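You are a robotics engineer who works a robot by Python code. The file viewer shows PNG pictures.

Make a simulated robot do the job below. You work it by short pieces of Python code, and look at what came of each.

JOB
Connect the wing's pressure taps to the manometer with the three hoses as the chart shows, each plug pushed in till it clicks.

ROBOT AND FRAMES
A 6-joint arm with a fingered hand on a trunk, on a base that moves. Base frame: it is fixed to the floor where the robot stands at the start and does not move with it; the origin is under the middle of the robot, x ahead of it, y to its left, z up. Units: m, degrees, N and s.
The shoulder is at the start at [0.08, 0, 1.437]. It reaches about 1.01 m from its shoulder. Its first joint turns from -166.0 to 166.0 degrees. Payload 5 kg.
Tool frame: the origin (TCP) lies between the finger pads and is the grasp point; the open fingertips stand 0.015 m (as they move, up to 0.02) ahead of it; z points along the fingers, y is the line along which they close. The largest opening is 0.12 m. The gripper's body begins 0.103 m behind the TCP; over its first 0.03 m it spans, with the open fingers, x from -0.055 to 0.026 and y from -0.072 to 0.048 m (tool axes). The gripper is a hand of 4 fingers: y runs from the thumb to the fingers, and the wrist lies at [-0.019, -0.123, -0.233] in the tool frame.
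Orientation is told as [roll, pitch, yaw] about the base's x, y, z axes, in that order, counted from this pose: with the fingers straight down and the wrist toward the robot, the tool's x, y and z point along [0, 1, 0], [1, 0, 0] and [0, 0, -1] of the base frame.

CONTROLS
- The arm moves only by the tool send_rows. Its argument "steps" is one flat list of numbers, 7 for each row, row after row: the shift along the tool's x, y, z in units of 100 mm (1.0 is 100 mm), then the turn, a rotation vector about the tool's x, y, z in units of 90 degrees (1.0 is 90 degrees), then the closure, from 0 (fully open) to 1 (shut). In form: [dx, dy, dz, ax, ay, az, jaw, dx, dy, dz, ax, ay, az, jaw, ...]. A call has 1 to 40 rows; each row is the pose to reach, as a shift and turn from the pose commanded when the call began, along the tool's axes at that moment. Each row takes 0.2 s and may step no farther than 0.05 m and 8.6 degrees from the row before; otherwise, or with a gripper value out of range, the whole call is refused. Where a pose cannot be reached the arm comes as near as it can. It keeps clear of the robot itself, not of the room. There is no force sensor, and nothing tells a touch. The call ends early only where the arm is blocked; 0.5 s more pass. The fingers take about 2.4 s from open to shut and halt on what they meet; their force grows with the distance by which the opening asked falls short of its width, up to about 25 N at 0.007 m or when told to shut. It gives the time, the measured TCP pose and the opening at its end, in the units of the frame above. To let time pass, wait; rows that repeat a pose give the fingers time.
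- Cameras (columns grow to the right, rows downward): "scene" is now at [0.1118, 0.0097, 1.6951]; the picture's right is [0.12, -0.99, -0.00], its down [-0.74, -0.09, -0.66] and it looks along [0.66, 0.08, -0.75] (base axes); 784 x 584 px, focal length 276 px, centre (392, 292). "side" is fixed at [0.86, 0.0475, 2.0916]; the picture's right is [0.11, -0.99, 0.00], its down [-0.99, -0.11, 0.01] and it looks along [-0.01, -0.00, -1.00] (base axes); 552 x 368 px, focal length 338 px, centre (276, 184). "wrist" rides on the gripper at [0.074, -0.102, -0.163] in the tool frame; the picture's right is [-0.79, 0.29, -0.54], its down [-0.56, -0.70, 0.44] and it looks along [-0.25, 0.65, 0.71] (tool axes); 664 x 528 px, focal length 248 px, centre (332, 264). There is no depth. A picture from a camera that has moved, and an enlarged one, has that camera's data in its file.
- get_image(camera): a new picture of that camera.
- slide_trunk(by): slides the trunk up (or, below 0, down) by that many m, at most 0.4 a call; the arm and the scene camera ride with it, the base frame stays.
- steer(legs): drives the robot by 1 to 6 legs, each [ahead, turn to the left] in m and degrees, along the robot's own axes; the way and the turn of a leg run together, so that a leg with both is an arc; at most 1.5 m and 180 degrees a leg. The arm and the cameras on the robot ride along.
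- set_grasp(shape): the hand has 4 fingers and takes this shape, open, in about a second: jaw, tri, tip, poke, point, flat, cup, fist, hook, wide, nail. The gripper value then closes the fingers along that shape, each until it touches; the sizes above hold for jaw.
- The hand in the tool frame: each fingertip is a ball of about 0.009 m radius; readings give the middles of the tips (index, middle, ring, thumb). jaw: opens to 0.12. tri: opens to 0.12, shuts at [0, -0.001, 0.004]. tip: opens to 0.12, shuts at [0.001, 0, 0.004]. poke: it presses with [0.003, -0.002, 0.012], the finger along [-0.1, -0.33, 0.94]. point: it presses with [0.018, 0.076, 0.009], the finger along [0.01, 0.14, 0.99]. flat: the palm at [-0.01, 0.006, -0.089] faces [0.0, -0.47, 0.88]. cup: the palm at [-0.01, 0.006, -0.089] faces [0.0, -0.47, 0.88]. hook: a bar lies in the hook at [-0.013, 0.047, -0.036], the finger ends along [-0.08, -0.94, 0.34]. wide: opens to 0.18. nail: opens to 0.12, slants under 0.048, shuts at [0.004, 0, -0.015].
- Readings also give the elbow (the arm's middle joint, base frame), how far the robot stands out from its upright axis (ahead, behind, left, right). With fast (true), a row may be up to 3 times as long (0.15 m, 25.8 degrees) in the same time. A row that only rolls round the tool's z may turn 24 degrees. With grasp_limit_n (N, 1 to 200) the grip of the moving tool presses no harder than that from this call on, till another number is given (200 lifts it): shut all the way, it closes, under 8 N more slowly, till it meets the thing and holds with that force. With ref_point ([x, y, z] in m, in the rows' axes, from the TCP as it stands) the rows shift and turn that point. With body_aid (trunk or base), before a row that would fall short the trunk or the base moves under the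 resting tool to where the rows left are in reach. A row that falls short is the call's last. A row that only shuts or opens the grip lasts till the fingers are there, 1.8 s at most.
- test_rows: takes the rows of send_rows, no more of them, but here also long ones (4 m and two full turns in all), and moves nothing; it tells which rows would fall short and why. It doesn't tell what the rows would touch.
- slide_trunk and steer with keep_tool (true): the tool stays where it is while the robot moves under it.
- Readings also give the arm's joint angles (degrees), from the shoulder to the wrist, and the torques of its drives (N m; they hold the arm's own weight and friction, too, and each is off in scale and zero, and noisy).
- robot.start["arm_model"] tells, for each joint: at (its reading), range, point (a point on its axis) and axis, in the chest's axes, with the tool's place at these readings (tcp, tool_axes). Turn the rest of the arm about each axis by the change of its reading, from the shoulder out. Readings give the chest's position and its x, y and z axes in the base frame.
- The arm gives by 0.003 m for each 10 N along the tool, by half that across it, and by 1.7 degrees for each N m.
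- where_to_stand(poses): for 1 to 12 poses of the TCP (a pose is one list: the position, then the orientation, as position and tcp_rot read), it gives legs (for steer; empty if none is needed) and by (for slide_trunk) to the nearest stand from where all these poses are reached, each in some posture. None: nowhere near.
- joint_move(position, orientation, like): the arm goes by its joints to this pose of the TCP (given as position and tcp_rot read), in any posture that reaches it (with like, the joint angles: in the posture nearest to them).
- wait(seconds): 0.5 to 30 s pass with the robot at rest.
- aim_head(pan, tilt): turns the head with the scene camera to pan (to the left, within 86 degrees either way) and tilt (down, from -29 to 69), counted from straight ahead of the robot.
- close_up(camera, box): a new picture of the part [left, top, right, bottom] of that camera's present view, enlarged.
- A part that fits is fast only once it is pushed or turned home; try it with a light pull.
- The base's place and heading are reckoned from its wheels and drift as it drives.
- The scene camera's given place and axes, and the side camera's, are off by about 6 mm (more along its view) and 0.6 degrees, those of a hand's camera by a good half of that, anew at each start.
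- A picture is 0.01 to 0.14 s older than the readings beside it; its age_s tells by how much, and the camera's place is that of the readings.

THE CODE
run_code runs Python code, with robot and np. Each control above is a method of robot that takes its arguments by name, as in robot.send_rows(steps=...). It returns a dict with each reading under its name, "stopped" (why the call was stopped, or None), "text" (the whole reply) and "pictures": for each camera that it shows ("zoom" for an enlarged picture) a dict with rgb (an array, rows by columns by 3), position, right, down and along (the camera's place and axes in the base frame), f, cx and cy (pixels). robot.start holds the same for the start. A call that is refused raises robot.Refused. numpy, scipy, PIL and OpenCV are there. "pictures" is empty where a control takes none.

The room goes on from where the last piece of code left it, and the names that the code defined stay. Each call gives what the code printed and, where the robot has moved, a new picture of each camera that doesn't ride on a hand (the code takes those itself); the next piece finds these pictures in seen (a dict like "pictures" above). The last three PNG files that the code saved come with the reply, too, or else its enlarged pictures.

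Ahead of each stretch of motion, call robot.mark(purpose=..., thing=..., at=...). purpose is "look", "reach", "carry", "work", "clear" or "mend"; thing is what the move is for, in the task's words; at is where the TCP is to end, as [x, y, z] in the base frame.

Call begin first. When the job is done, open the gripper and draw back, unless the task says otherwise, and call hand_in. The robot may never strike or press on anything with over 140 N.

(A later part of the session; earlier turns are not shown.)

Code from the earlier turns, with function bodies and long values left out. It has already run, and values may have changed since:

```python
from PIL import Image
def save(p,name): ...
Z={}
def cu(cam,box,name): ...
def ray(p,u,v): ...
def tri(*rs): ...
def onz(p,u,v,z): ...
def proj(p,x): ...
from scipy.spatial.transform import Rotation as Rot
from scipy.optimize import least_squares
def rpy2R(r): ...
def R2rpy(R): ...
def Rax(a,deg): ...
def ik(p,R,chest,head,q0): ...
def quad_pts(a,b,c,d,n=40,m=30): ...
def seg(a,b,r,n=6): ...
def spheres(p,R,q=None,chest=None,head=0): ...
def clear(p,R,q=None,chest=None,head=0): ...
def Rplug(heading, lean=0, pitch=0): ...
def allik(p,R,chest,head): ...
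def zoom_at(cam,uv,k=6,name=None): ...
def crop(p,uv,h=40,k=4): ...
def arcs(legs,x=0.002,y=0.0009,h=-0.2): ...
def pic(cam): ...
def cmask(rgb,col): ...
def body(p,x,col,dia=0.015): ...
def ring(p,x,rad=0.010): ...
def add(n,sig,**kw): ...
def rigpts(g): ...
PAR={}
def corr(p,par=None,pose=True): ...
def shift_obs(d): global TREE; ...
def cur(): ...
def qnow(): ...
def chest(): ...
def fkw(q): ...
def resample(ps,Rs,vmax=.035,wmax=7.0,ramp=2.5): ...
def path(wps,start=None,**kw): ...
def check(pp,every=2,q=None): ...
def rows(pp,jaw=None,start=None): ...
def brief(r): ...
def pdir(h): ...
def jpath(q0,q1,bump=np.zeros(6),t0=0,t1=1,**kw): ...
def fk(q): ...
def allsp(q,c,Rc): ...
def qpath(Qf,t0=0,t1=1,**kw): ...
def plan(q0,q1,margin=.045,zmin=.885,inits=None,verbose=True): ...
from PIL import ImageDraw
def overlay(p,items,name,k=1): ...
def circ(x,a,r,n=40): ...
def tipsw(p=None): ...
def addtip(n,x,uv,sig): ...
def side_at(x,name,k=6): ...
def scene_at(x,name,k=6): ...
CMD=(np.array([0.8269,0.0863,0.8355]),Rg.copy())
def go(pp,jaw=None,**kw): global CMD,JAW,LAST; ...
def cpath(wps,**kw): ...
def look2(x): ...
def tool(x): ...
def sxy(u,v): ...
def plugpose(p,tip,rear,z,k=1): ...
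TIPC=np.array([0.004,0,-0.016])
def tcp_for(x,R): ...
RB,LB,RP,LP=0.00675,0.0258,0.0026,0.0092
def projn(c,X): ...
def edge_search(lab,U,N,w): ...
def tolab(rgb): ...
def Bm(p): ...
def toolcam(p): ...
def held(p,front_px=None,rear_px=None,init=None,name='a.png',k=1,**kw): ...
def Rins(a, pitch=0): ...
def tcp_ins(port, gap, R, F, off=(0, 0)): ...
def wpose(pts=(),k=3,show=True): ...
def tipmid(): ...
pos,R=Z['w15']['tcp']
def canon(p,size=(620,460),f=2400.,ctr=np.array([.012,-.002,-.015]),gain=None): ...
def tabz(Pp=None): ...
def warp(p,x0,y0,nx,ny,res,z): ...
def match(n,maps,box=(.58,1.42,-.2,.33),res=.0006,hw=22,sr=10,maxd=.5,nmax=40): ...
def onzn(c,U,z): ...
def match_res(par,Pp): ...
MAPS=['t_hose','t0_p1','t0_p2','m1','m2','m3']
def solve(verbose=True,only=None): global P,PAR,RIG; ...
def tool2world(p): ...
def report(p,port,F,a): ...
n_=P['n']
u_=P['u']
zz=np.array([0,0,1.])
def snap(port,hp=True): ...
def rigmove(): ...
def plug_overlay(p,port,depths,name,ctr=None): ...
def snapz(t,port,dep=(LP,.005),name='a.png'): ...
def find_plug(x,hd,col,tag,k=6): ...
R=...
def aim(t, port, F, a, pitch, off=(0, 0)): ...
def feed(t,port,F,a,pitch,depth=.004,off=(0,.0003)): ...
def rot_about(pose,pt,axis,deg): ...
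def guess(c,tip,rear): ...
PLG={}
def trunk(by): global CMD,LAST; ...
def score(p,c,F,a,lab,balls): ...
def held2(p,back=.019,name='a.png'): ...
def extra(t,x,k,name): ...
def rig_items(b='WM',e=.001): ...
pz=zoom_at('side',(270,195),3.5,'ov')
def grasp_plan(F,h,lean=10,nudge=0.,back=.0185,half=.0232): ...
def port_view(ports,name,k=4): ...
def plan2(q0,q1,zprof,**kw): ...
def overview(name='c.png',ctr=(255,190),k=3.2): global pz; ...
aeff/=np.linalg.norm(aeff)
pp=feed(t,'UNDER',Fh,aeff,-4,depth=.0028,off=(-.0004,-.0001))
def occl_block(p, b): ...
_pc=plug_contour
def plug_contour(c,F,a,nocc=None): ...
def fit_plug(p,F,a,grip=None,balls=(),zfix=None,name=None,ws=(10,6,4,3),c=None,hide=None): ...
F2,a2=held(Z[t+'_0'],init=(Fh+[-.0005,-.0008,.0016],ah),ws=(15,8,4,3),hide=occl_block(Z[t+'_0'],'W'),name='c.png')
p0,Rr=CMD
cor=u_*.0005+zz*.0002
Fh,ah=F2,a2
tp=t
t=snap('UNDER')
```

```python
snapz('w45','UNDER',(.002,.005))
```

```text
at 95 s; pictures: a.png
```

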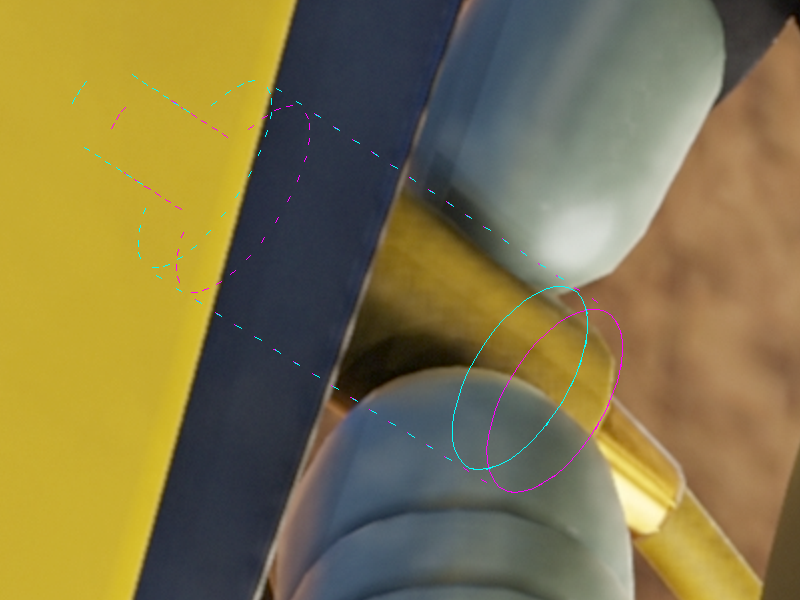

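```python
base=CMD
pv=P['UNDER']+n_*.005
pp=[]
for d,yw in ((.002,-1),(.0055,-2.5),(.009,-4),(.0125,-5),(.0155,-5.5)):
    p_,R_=rot_about(base,pv,zz,yw)
    pp.append((p_+n_*d+zz*.0004,R_))
check(pp,1)
robot.mark(purpose='work',thing='yellow plug into UNDER',at=[float(x) for x in pp[-1][0]])
r=go(pp,jaw=1,grasp_limit_n=25)
t=snap('UNDER');snapz(t,'UNDER',(LP,.005))
port_view(['NOSE','TOP','UNDER'],'b.png')
```

```text
0 [0.883 0.276 0.849] [-5.  4. -6.] [-13.  11.  92. -17. -74.  23.]  w:0.024(hand7) b:0.008(hand4)
1 [0.882 0.279 0.849] [-5.  4. -7.] [-14.  11.  92. -18. -75.  25.]  w:0.02(hand7) b:0.004(hand4)
2 [0.881 0.283 0.849] [-5.  4. -9.] [-15.  11.  92. -19. -76.  27.]  w:0.015(hand7) b:-0.001(hand4)
3 [0.881 0.286 0.849] [ -5.   4. -10.] [-15.  12.  91. -20. -76.  29.]  w:0.011(hand7) b:-0.005(hand4)
4 [0.88  0.289 0.849] [ -5.   4. -10.] [-16.  12.  91. -20. -76.  30.]  w:0.008(hand7) b:-0.009(hand4)
t 96.7 stopped None pos [0.8805, 0.284, 0.8494] rot [-4.3, 3.8, -10.6] gap 0.0052 tips [0.0059, 0.0134, -0.0142] [0.0005, -0.0122, -0.0165] 
 q [-15.2, 11.1, 0.0, 92.0, -20.1, -76.4, 29.5] tq [-9.65, 20.73, -1.04, 8.36, 3.56, 2.52, 0.91] chest [0.2678, 0.1318, 1.443]
 meas-cmd mm [ 0.  -5.5 -0.1] deg [ 0.21 -0.1  -0.2 ]
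w46
w46 53 ncc 0.87 mean [-0.72  0.97] sd [0.76 0.34]
w46_1 8 ncc 0.95 mean [-2.49  0.8 ] sd [0.41 0.29]
at 97 s; pictures: scene, side, a.png, b.png
```

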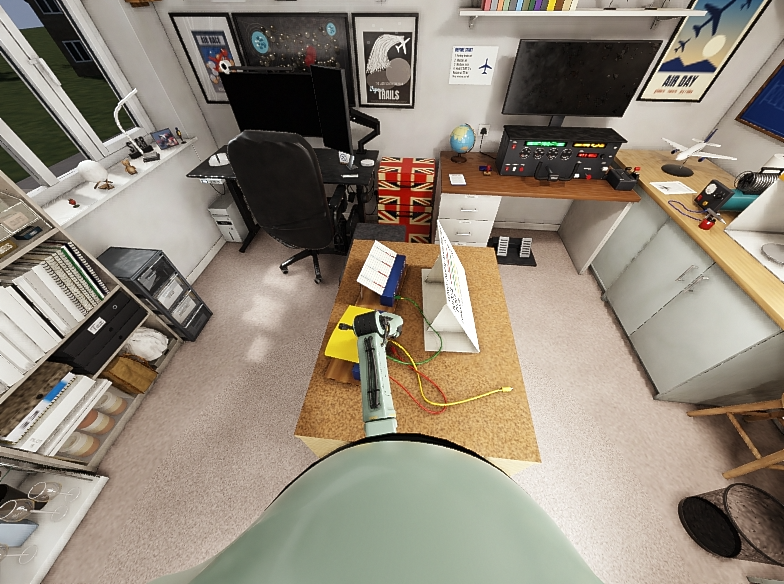

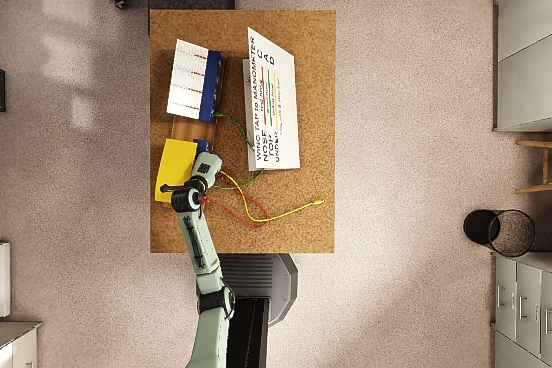

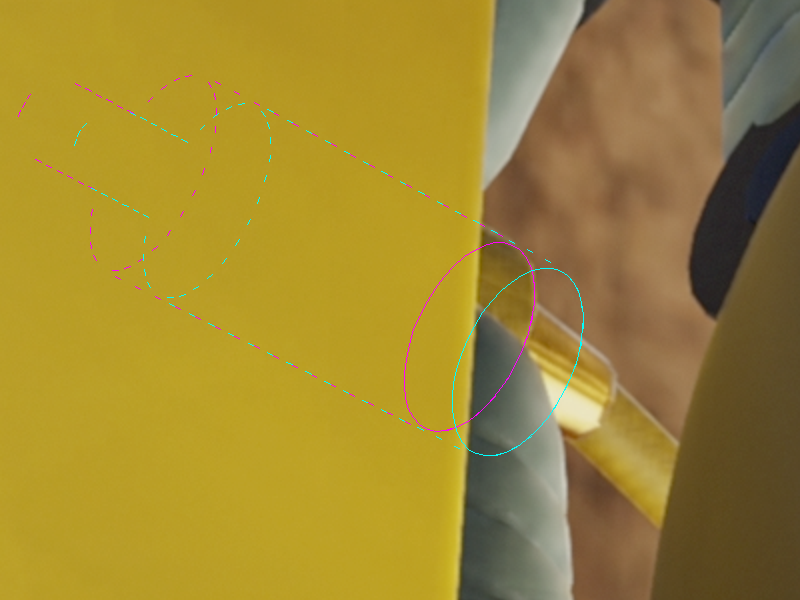

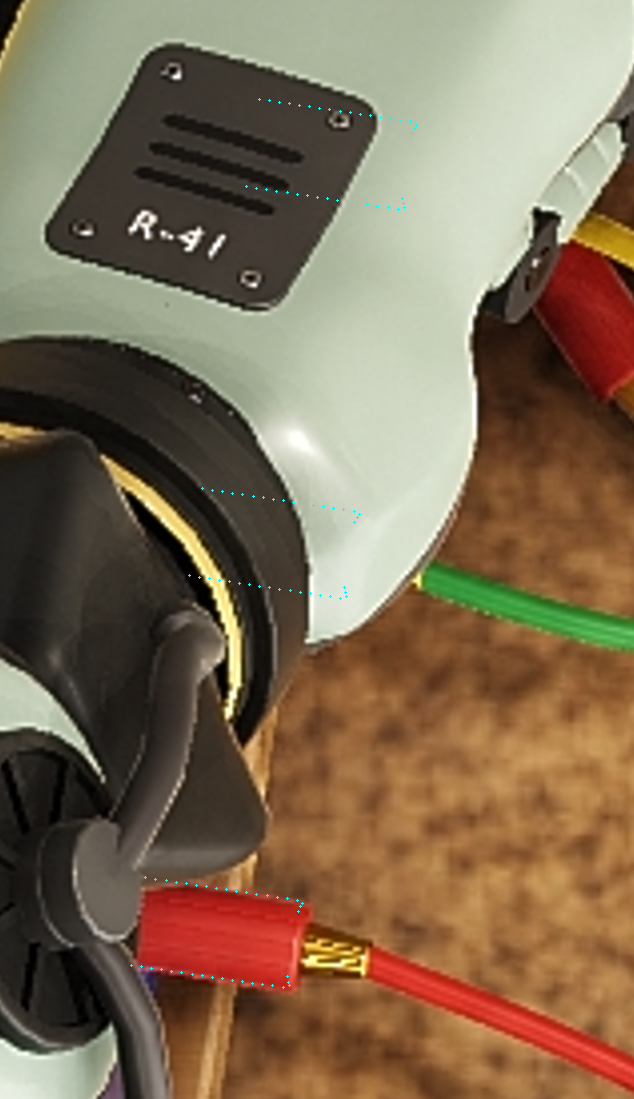

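```python
b0=CMD
pp=[(b0[0]-n_*d,b0[1]) for d in (.0045,.0085)]
robot.mark(purpose='work',thing='light pull on the yellow plug in UNDER',at=[float(x) for x in pp[-1][0]])
r=go(pp,jaw=1,grasp_limit_n=12)
t=snap('UNDER');snapz(t,'UNDER',(LP,.005))
```

```text
t 97.6 stopped None pos [0.8792, 0.2815, 0.8498] rot [-4.4, 3.8, -10.0] gap 0.0059 tips [0.0061, 0.0118, -0.0138] [0.0027, -0.0137, -0.0173] 
 q [-14.6, 10.9, 0.0, 92.4, -19.5, -76.2, 28.5] tq [2.34, 17.44, -0.66, 6.92, -0.41, 0.89, 0.51] chest [0.2674, 0.1342, 1.4438]
 meas-cmd mm [-0.9  0.5  0.3] deg [ 0.12 -0.08  0.4 ]
w47
w47 53 ncc 0.88 mean [-0.19  0.99] sd [0.74 0.48]
w47_1 8 ncc 0.94 mean [-1.73  0.58] sd [0.44 0.32]
at 98 s; pictures: scene, side, a.png
```

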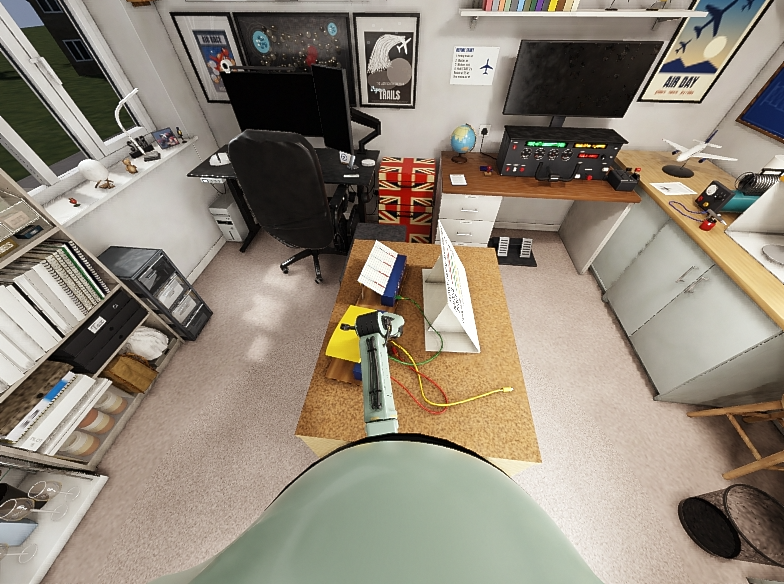

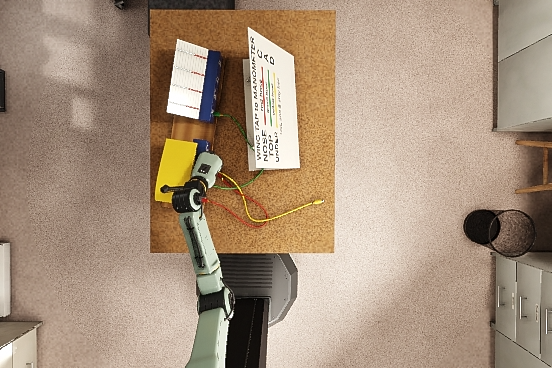

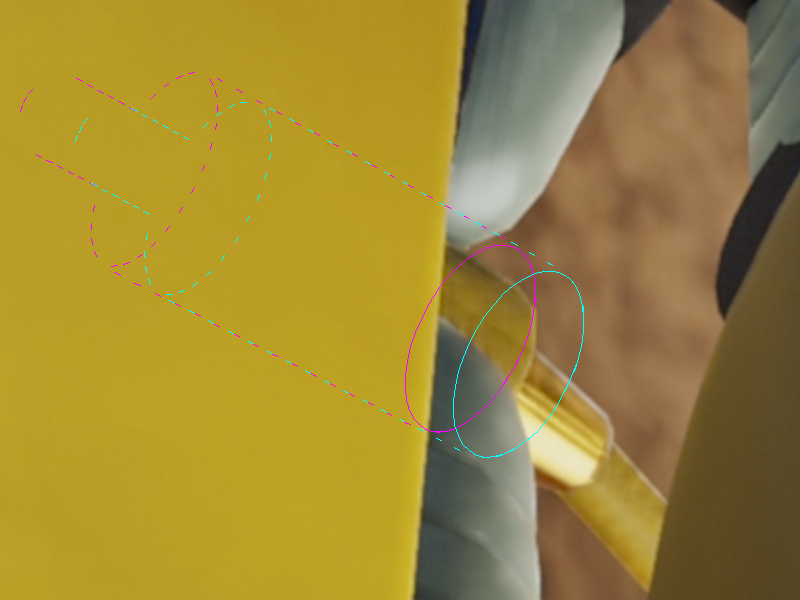

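```python
overview('c.png')
print(TIPC,PLG)
```

```text
[ 0.004  0.    -0.016] {'r1': (array([0.862 , 0.2369, 0.8283]), np.float64(69.46856616369266)), 'r2': (array([0.758 , 0.1131, 0.8283]), np.float64(56.77258587465399)), 'y1': (array([ 0.847 , -0.1218,  0.8283]), np.float64(-68.3990718638636)), 'y2': (array([ 0.7948, -0.1259,  0.8283]), np.float64(-73.40224841381293))}
at 98 s; pictures: c.png
```

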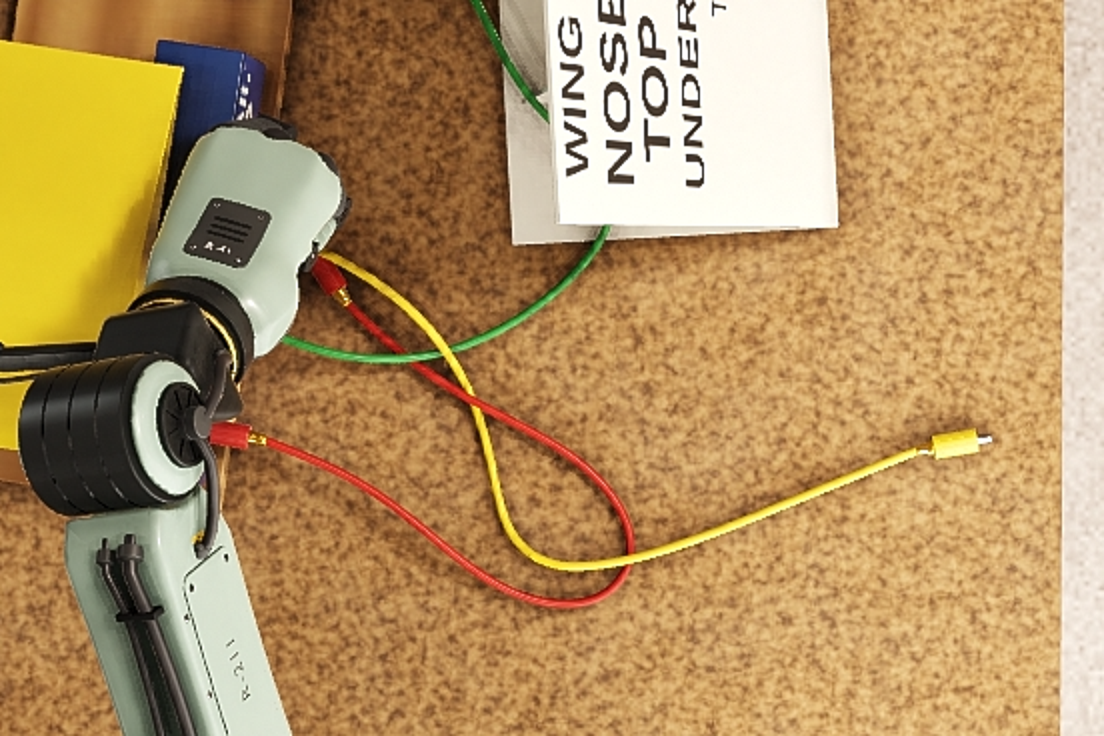

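```python
c=corr(pz)
for nm,px in dict(G=(405,358),X1=(470,400),a=(505,417),b=(540,437),tip=(630,555),nose=(250,437),r1=(335,285),y2=(955,443),bend=(520,545)).items(): print(nm,onz(c,px[0]/2,px[1]/2,.827))
```

```text
G [0.815  0.2001 0.827 ]
X1 [0.7946 0.1593 0.827 ]
a [0.7869 0.1377 0.827 ]
b [0.7774 0.1159 0.827 ]
tip [0.7139 0.0554 0.827 ]
nose [0.7586 0.2858 0.827 ]
r1 [0.8532 0.2458 0.827 ]
y2 [ 0.8008 -0.1282  0.827 ]
bend [0.7127 0.1206 0.827 ]
at 98 s; pictures: none, as the robot has not moved
```

```python
xc=np.array([.785,.135,.827])
ps_=side_at(xc,'sd_x');pc_=scene_at(xc,'sc_x')
Image.fromarray(ps_['rgb']).resize((1104,736),Image.BICUBIC).save('a.png')
Image.fromarray(pc_['rgb']).resize((1176,876),Image.BICUBIC).save('b.png')
try:
    match('sc_x',MAPS);solve(only=['pose_sc_x']);print(PAR['pose_sc_x'])
except Exception as e: print('ERR',e)
```

```text
sc_x no matches
ERR need at least one array to concatenate
at 98 s; pictures: a.png, b.png
```

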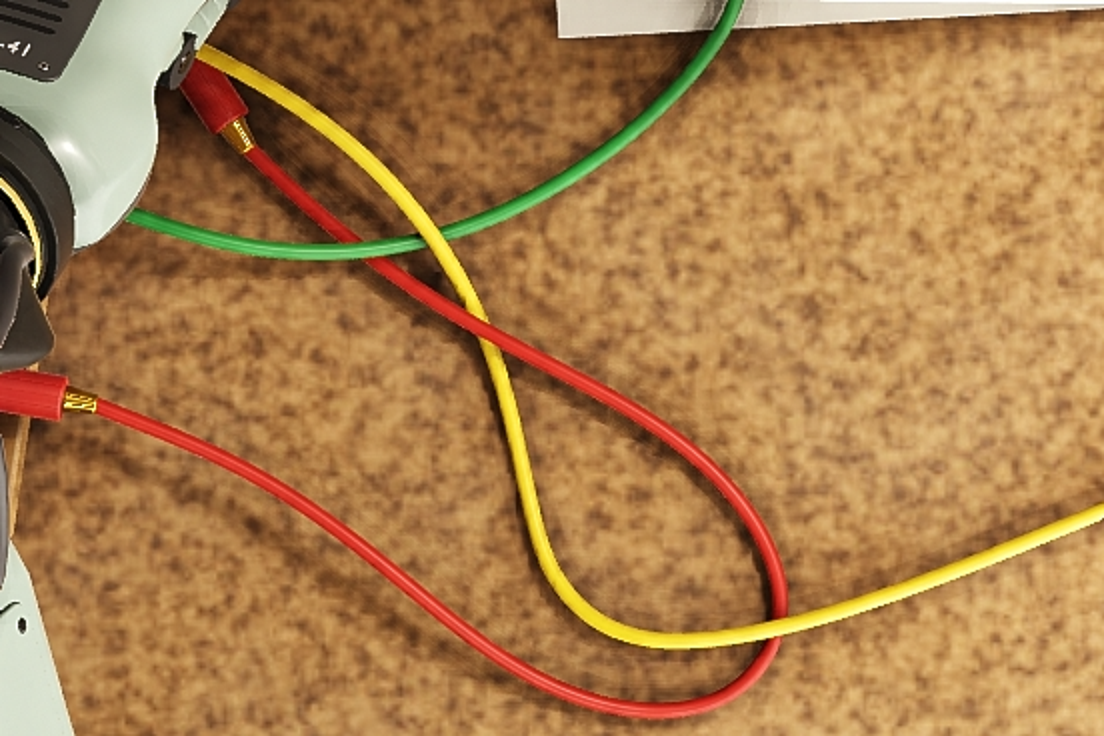

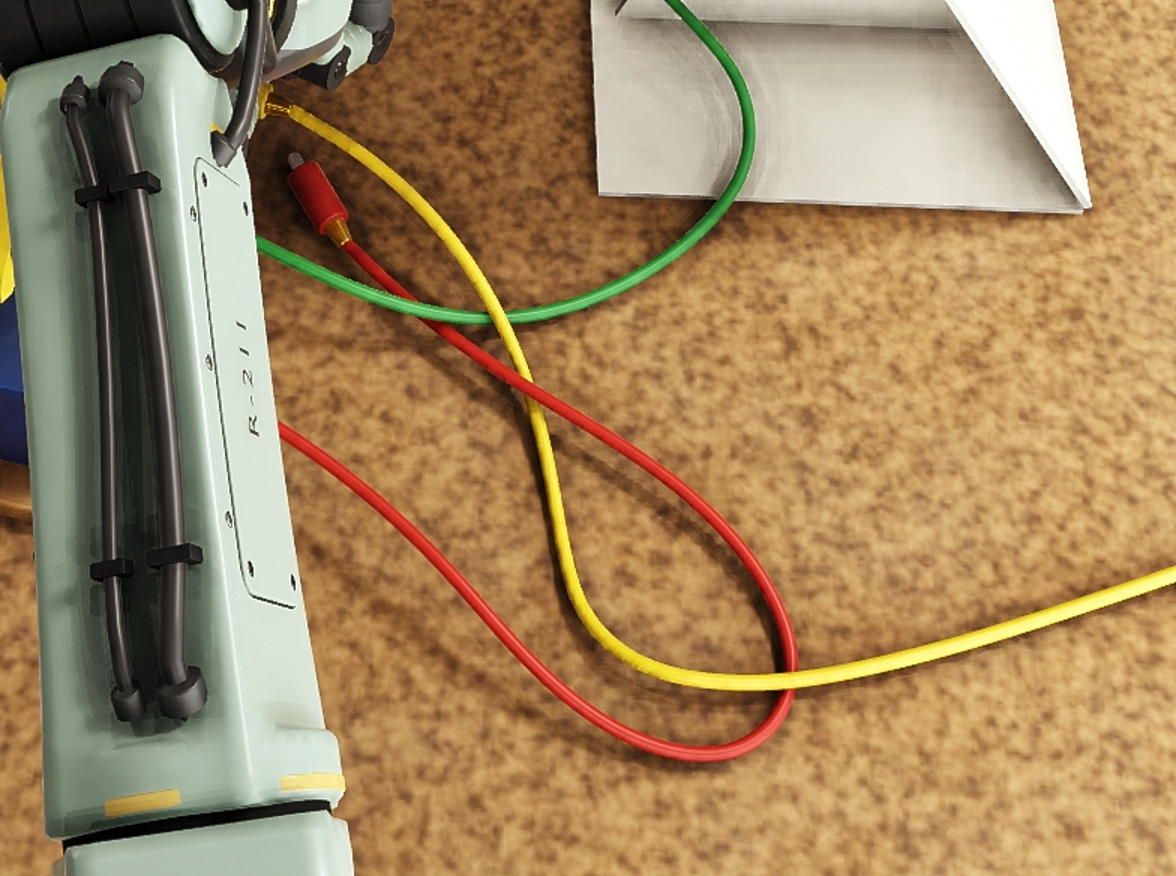

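```python
import cv2
from scipy import ndimage as ndi
def rect(p,c,x0,y0,n=600,s=.0005,z=None):
    z=tabz() if z is None else z
    gx,gy=np.meshgrid(x0-(np.arange(n)-n/2)*s,y0-(np.arange(n)-n/2)*s,indexing='ij')
    X=np.stack([gx,gy,np.full_like(gx,z)],-1)-c['position'];w=X@c['along']
    u=c['cx']+c['f']*(X@c['right'])/w-.5;v=c['cy']+c['f']*(X@c['down'])/w-.5
    return cv2.remap(p['rgb'],u.astype('f4'),v.astype('f4'),cv2.INTER_CUBIC)
cs=corr(ps_);cc=corr(pc_,pose=False)
A=rect(ps_,cs,.785,.12);B=rect(pc_,cc,.785,.12)
def cork(I):
    I=I.astype(float);m=(I[...,0]>I[...,1])&(I[...,1]>I[...,2]+10)&(I[...,1]>.5*I[...,0])&(I[...,1]<.82*I[...,0])
    return ndi.binary_erosion(m,iterations=4)
def hp(I):
    g=I.astype('f4').mean(2);return ndi.gaussian_filter(g,1.2)-ndi.gaussian_filter(g,8)
a_,b_=hp(A)*cork(A),hp(B)*cork(B)
src=[];dst=[]
for i in range(80,521,40):
  for j in range(80,521,40):
    T=a_[i-24:i+24,j-24:j+24].astype('f4');Sx=b_[i-70:i+70,j-70:j+70].astype('f4')
    if (T!=0).mean()<.8: continue
    m=cv2.matchTemplate(Sx,T,cv2.TM_CCOEFF_NORMED);_,mx,_,l=cv2.minMaxLoc(m)
    if mx>.6: src.append((j,i));dst.append((j+l[0]-46,i+l[1]-46))
src=np.array(src,'f4');dst=np.array(dst,'f4');print(len(src),(dst-src).mean(0),(dst-src).std(0))
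M,_=cv2.estimateAffine2D(dst,src);B2=cv2.warpAffine(B,M,(600,600))
def redm(I): I=I.astype(float);return (I[...,0]>110)&(I[...,1]<.42*I[...,0])&(I[...,2]>.6*I[...,1])
ra,rb=ndi.binary_closing(redm(A),iterations=2),ndi.binary_closing(redm(B2),iterations=2)
for j in range(170,430,14):
    lo,hi=int(150+(j-150)*.45)-10,int(150+(j-150)*.45)+130
    ia=np.where(ra[lo:hi,j])[0]+lo;ib=np.where(rb[lo:hi,j])[0]+lo
    if len(ia) and len(ib):
        ia=ia[ia<ia.min()+22];ib=ib[ib<ib.min()+22]
        xa=.785-(ia.mean()-300)*.0005;xb=.785-(ib.mean()-300)*.0005;y=.12-(j-300)*.0005
        ka=(xa-cs['position'][0])/(cs['position'][2]-tabz());kb=(xb-cc['position'][0])/(cc['position'][2]-tabz())
        h=(xb-xa)/(kb-ka);print(j,'y %.3f x %.4f h %.1f w %d'%(y,xa-ka*h,h*1e3,len(ia)))
Image.fromarray(np.hstack([A,B2])).save('a.png')
```

```text
75 [ 0.0667 -0.0133] [0.2981 0.1147]
170 y 0.185 x 0.8071 h 15.3 w 11
184 y 0.178 x 0.8038 h 13.5 w 12
198 y 0.171 x 0.8006 h 13.5 w 11
212 y 0.164 x 0.7967 h 14.4 w 9
226 y 0.157 x 0.7945 h 14.9 w 6
240 y 0.150 x 0.7911 h 16.3 w 8
254 y 0.143 x 0.7888 h 15.0 w 11
268 y 0.136 x 0.7859 h 15.5 w 9
282 y 0.129 x 0.7831 h 14.6 w 10
296 y 0.122 x 0.7808 h 13.7 w 11
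310 y 0.115 x 0.7774 h 13.7 w 9
324 y 0.108 x 0.7740 h 14.7 w 9
338 y 0.101 x 0.7707 h 13.3 w 10
352 y 0.094 x 0.7671 h 11.5 w 12
366 y 0.087 x 0.7623 h 11.0 w 11
380 y 0.080 x 0.7573 h 9.6 w 13
394 y 0.073 x 0.7508 h 9.2 w 11
408 y 0.066 x 0.7427 h 7.8 w 17
422 y 0.059 x 0.7352 h 4.4 w 2
at 98 s; pictures: a.png
```

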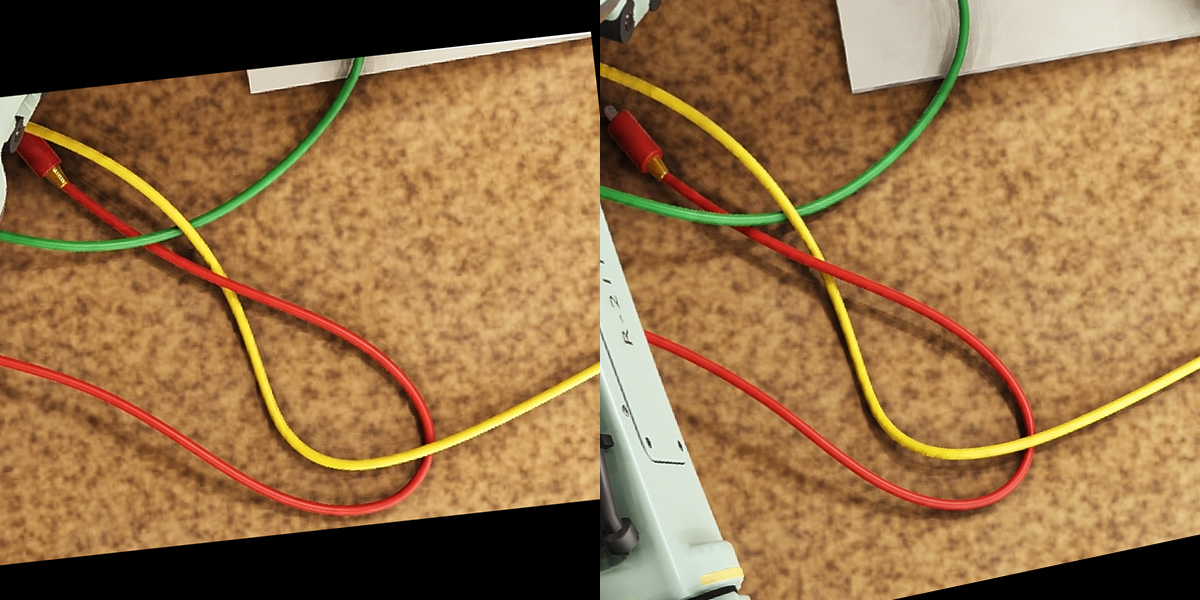

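```python
HP=np.array([.7774,.115,.8353]);Rh=Rplug(66,4,0)
print(tcp_for(HP,Rh))
b0=CMD
wp=[(b0[0]+zz*.022-n_*.004,b0[1]),(b0[0]+zz*.042-n_*.035-u_*.008,Rplug(76,5,-3)),(np.array([.815,.175,.893]),Rplug(70,5,-1)),(tcp_for(HP+zz*.022,Rh)+[.002,.002,0],Rh)]
pp1=cpath(wp);print(len(pp1));q=check(pp1,2)
st=(tcp_for(HP,Rh),Rh)
wp2=[(np.array([.772,.085,.868]),Rplug(70,4,0)),(np.array([.778,.045,.935]),Rplug(78,4,-5)),(np.array([.79,.01,.985]),Rplug(85,4,-10))]
pp2=path(wp2,start=st);q=check(pp2,2,q)
```

```text
[0.7762 0.1124 0.8191]
10
0 [0.88  0.281 0.856] [ -5.   4. -10.] [-15.  11.  93. -20. -77.  29.]  w:0.017(hand6) b:0.002(hand4)
2 [0.875 0.257 0.889] [  2.   3. -13.] [-10.   8. 102. -14. -79.  28.]  w:0.053(hand6) b:0.031(hand0)
4 [0.839 0.204 0.893] [  5.   2. -18.] [ -4.   1. 111. -12. -78.  27.]  c:0.079(hand32)
6 [0.799 0.151 0.883] [  5.   1. -22.] [  2.  -6. 116. -11. -75.  26.] 
8 [0.78  0.118 0.846] [  4.   0. -24.] [  7. -10. 113. -11. -68.  25.] 
9 [0.778 0.114 0.841] [  4.   0. -24.] [  7. -10. 113. -11. -67.  25.] 
0 [0.775 0.11  0.824] [  4.   0. -24.] [  8. -11. 111. -10. -64.  23.] 
2 [0.772 0.087 0.865] [  4.   0. -20.] [ 14. -10. 117.  -4. -70.  13.] 
4 [0.776 0.056 0.917] [  4.   4. -14.] [ 22.  -4. 121.   4. -84.  -0.]  c:0.058(hand18)
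6 [0.784 0.024 0.966] [ 4.  8. -8.] [ 28.   5. 121.  10. -99.  -9.]  c:0.052(hand18)
8 [0.79  0.01  0.985] [ 4. 10. -5.] [  29.   10.  120.   12. -104.  -12.]  c:0.058(hand18)
at 98 s; pictures: none, as the robot has not moved
```

```python
print([j['range'] for j in robot.start['arm_model']['joints']] if 'joints' in robot.start['arm_model'] else robot.start['arm_model'])
robot.mark(purpose='clear',thing='yellow plug in UNDER',at=[float(x) for x in wp[1][0]])
pp=[b0]+pp1
k=3
r=go(pp[:1],jaw=.8)
robot.mark(purpose='reach',thing='red hose',at=[float(x) for x in tcp_for(HP,Rh)])
r=go(pp1,jaw=[.8,.8,.8,.82,.84,.85,.85,.85,.85,.85][:len(pp1)],grasp_limit_n=10)
t=wpose([HP],[3],show=False)
p=Z[t+'_0'] if t+'_0' in Z else Z[t]
Image.fromarray(Z[t+'_0']['rgb']).save('a.png')
overview('c.png')
port_view(['NOSE','TOP','UNDER'],'b.png')
```

```text
{'at': [53.84, 28.75, 0.0, 114.24, 32.43, -115.09, -32.46], 'range': [[-164.0, 164.0], [-66.0, 124.0], [0.0, 0.0], [2.0, 147.0], [-164.0, 164.0], [-115.0, 115.0], [-172.0, 172.0]], 'point': [[0.0799, 0.0002, 0.1051], [0.0799, 0.0002, 0.0001], [0.1146, -0.0473, -0.107], [0.2155, -0.1854, -0.3382], [0.2724, -0.2632, -0.2746], [0.3544, -0.3754, -0.09], [0.3966, -0.3755, -0.1459]], 'axis': [[0.0001, -0.0001, -1.0], [-0.8073, -0.5901, 0.0], [0.0, 0.0, 0.0], [-0.8073, -0.5901, 0.0], [0.3551, -0.4859, 0.7986], [-0.4287, -0.8438, -0.3227], [0.6018, -0.0003, -0.7986]], 'slides': [False, False, False, False, False, False, False], 'tcp': [0.4774, -0.3561, -0.323], 'tool_axes': [[0.0001, 1.0, -0.0003], [1.0, -0.0001, 0.0], [0.0, -0.0003, -1.0]]}
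t 99.3 stopped None pos [0.8786, 0.2811, 0.8486] rot [-4.5, 3.9, -10.2] gap 0.0249 tips [0.0047, 0.022, -0.0145] [0.0033, -0.0221, -0.0168] 
 q [-14.8, 10.9, 0.0, 92.3, -19.8, -76.2, 28.7] tq [1.63, 19.89, -1.06, 7.45, -0.58, 1.34, 0.53] chest [0.2673, 0.1344, 1.4435]
 meas-cmd mm [-1.5  0.1 -0.9] deg [0.04 0.03 0.21]
t 101.7 stopped None pos [0.776, 0.1143, 0.8401] rot [4.1, -0.1, -23.7] gap 0.0176 tips [0.0036, 0.0175, -0.0143] [0.0029, -0.0188, -0.0156] 
 q [7.7, -10.7, 0.0, 113.2, -10.5, -66.6, 23.8] tq [0.94, 9.68, -0.82, 7.66, -0.27, 1.92, 0.58] chest [0.2673, 0.1343, 1.4435]
 meas-cmd mm [-2.2 -0.1 -1. ] deg [ 0.05 -0.13  0.3 ]
w48
at 102 s; pictures: scene, side, a.png, c.png, b.png
```

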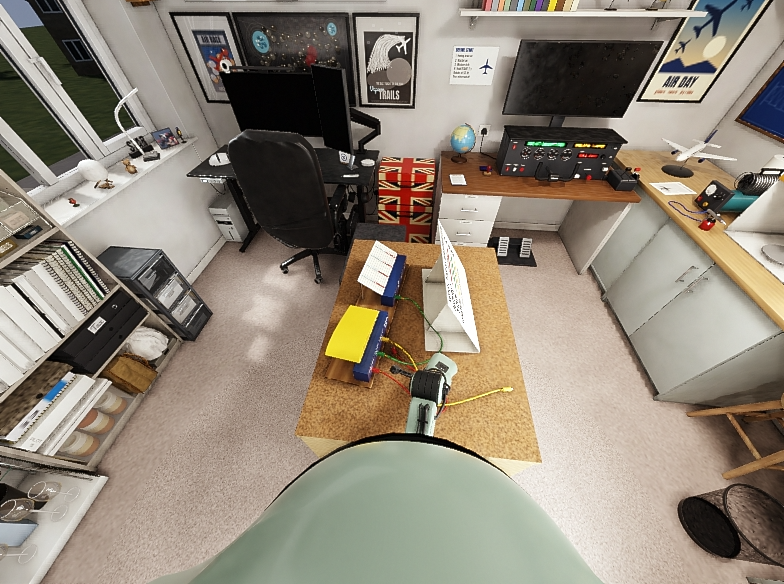

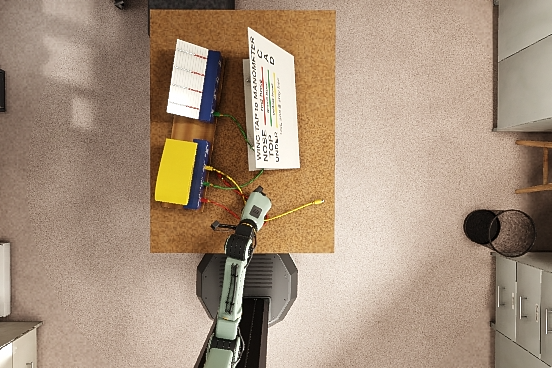

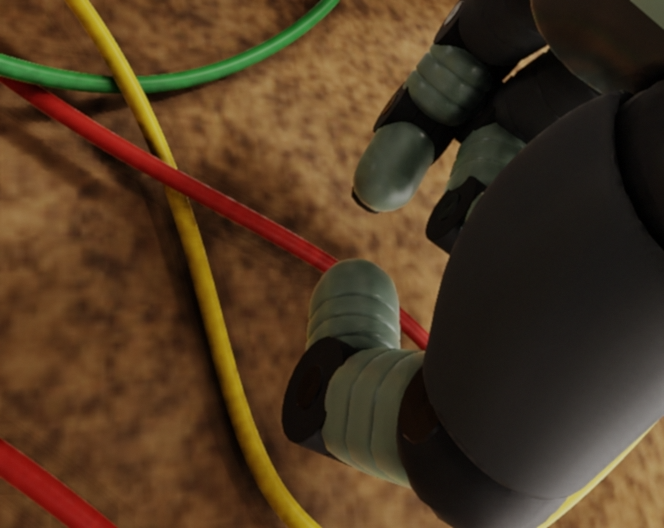

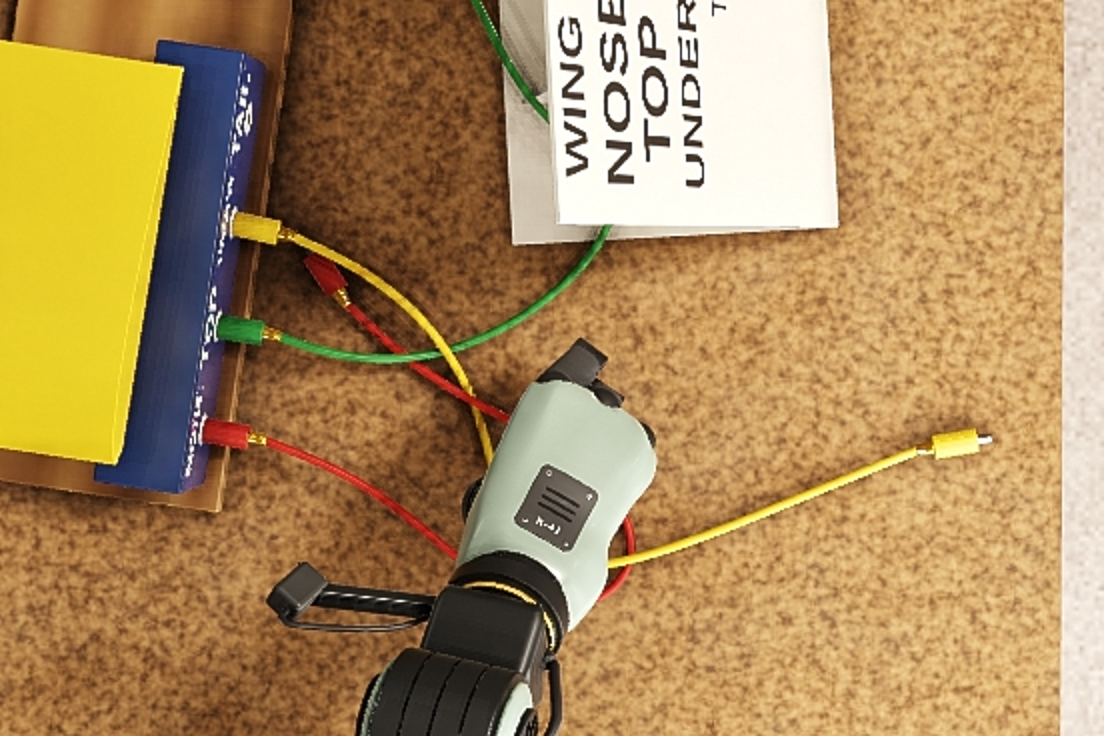

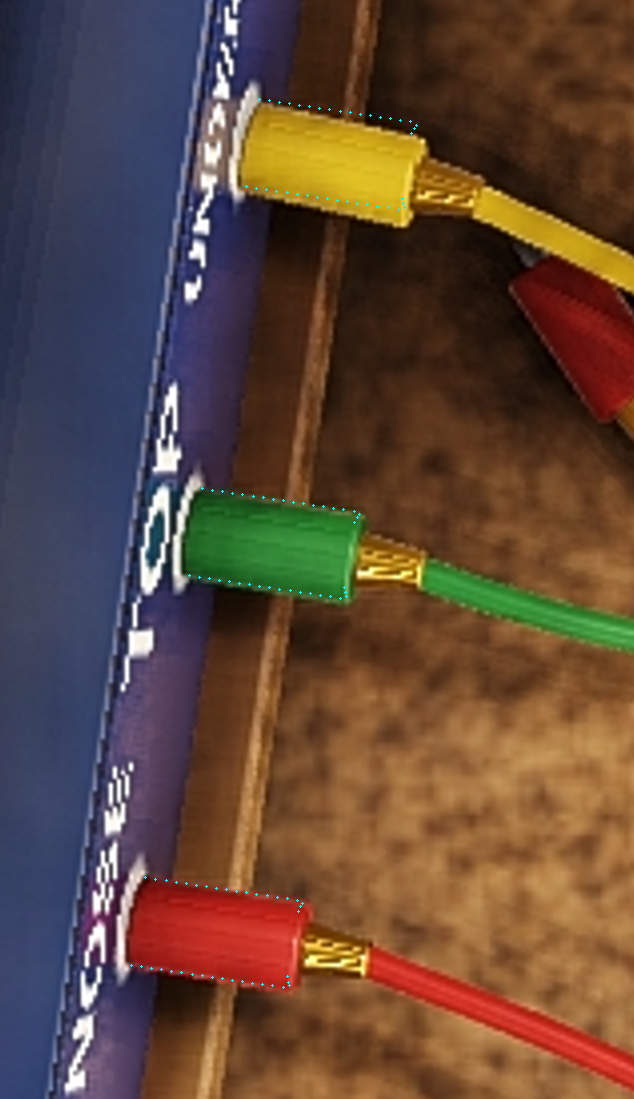

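```python
def crop_on(p,c,x,w=45,k=8):
    u=proj(c,x);im=Image.fromarray(p['rgb']);return im.crop((int(u[0]-w),int(u[1]-w*.7),int(u[0]+w),int(u[1]+w*.7))).resize((2*w*k,int(1.4*w)*k),Image.LANCZOS)
out=Image.new('RGB',(1400,980))
pw=scene_at(P['TOP']-n_*.02,'sc_w');cw=corr(pw,pose=False)
pm=scene_at(P['A']-n_*.02,'sc_m');cm=corr(pm,pose=False)
for i,q in enumerate(['NOSE','TOP','UNDER','A']):
    p_,c_=(pm,cm) if q=='A' else (pw,cw)
    out.paste(crop_on(p_,c_,P[q]-n_*.016,50,7),((i%2)*700,(i//2)*490))
out.save('a.png')
out=Image.new('RGB',(1400,980))
for i,q in enumerate(['NOSE','TOP','UNDER','A']):
    p_=side_at(P[q]-n_*.016,'pv');c_=corr(p_)
    out.paste(crop_on(p_,c_,P[q]-n_*.016,50,7),((i%2)*700,(i//2)*490))
    F,a,rms,n=fit_plug(p_,P[q],n_,zfix=P[q][2],ws=(5,3,2,2));print(q,'du %.1f dn %.1f yaw %.1f rms %.2f'%((F-P[q])@u_*1e3,(F-P[q])@n_*1e3,np.degrees(np.arcsin(-a@u_)),rms))
out.save('b.png')
```

```text
NOSE du -0.2 dn -1.6 yaw -0.8 rms 0.46
TOP du -0.1 dn -1.6 yaw -1.4 rms 0.45
UNDER du 0.0 dn -1.8 yaw -6.6 rms 0.50
A du -1.2 dn -0.9 yaw -1.5 rms 0.33
at 102 s; pictures: a.png, b.png
```

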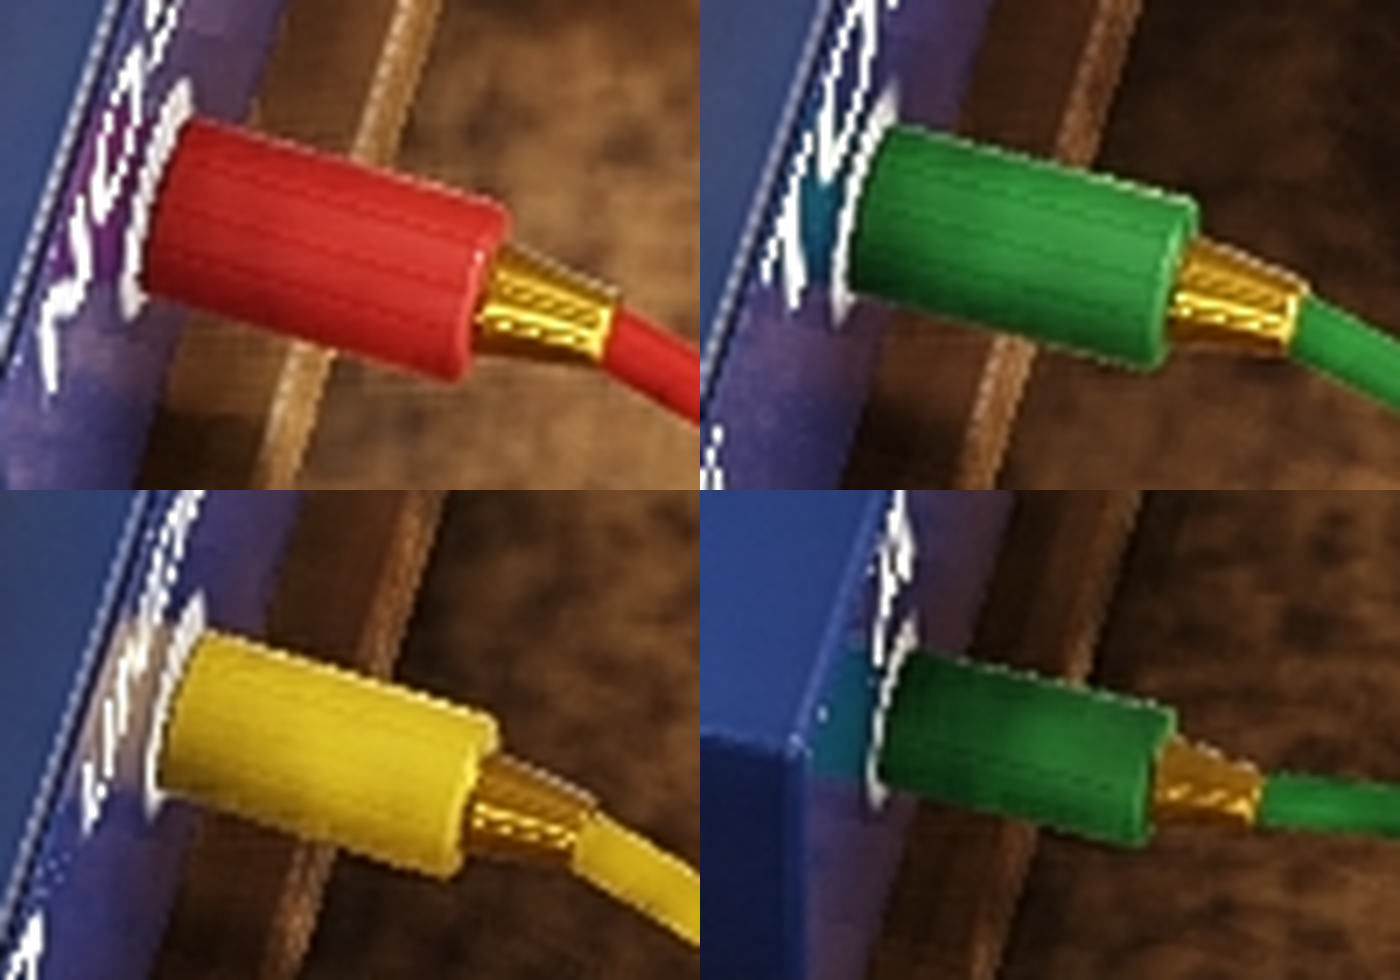

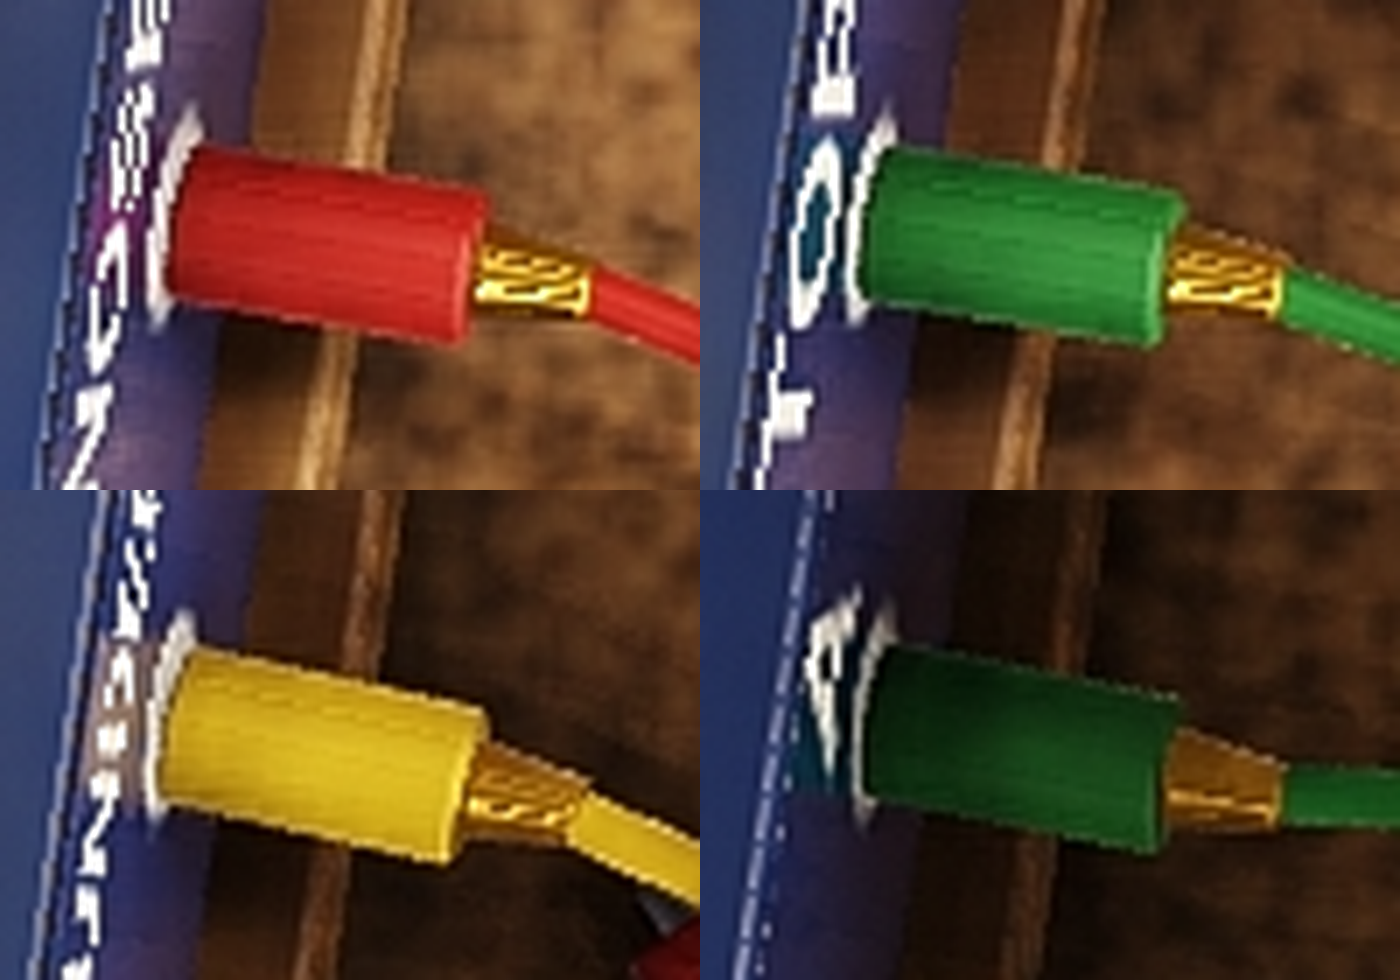

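```python
t='w48'
match(t+'_0',MAPS);solve(only=['pose_'+t])
p=Z[t+'_0'];c=corr(p);pos,R=tool2world(p);print('tool-cmd',(pos-CMD[0])*1e3)
im=Image.fromarray(p['rgb']).resize((1328,1056),Image.BICUBIC);d=ImageDraw.Draw(im)
for y,x,h in [(.15,.7911,.0158),(.143,.7888,.0152),(.136,.7859,.0152),(.129,.7831,.0146),(.122,.7808,.014),(.115,.7774,.0138),(.108,.774,.0138),(.101,.7707,.0133)]:
    u=proj(c,[x,y,tabz()+h])*2;d.ellipse([u[0]-4,u[1]-4,u[0]+4,u[1]+4],fill='cyan')
for k in (0,3):
    w=pos+R@p['tips'][k];print(w)
    for dz in (0,-.011,-.022):
        u=proj(c,w+zz*dz)*2;d.ellipse([u[0]-4,u[1]-4,u[0]+4,u[1]+4],fill='magenta')
im.save('a.png')
print(R.T@(HP-pos))
```

```text
w48_0 no matches
Traceback (most recent call last):
  File "code101", line 2, in <module>
    match(t+'_0',MAPS);solve(only=['pose_'+t])
                       ~~~~~^^^^^^^^^^^^^^^^^^
  File "code48", line 22, in solve
    s=least_squares(f,np.concatenate([init[k] for k in keys]),loss='soft_l1',f_scale=1.5,x_scale='jac',max_nfev=12)
                      ~~~~~~~~~~~~~~^^^^^^^^^^^^^^^^^^^^^^^^^
ValueError: need at least one array to concatenate
at 102 s; pictures: none, as the robot has not moved
```

```python
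print([k for k in Z if k.startswith('w48')])
try:
    match(t,MAPS);solve(only=['pose_'+t])
except Exception as e: print('ERR',e)
p=Z[t+'_0'];c=corr(p);pos,R=tool2world(p);print('tool-cmd',(pos-CMD[0])*1e3)
im=Image.fromarray(p['rgb']).resize((1328,1056),Image.BICUBIC);d=ImageDraw.Draw(im)
for y,x,h in [(.15,.7911,.0158),(.143,.7888,.0152),(.136,.7859,.0152),(.129,.7831,.0146),(.122,.7808,.014),(.115,.7774,.0138),(.108,.774,.0138),(.101,.7707,.0133)]:
    u=proj(c,[x,y,tabz()+h])*2;d.ellipse([u[0]-4,u[1]-4,u[0]+4,u[1]+4],fill='cyan')
for k in (0,3):
    w=pos+R@p['tips'][k];print(w)
    for dz in (0,-.011,-.022):
        u=proj(c,w+zz*dz)*2;d.ellipse([u[0]-4,u[1]-4,u[0]+4,u[1]+4],fill='magenta')
im.save('a.png')
print(R.T@(HP-pos))
```

```text
['w48', 'w48_0']
w48 114 ncc 0.9 mean [-0.77 -0.64] sd [0.49 0.26]
tool-cmd [-2.7284 -1.7739 -0.4607]
[0.7925 0.1079 0.8551]
[0.759  0.1218 0.8563]
[0.0026 0.0008 0.0055]
at 102 s; pictures: a.png
```

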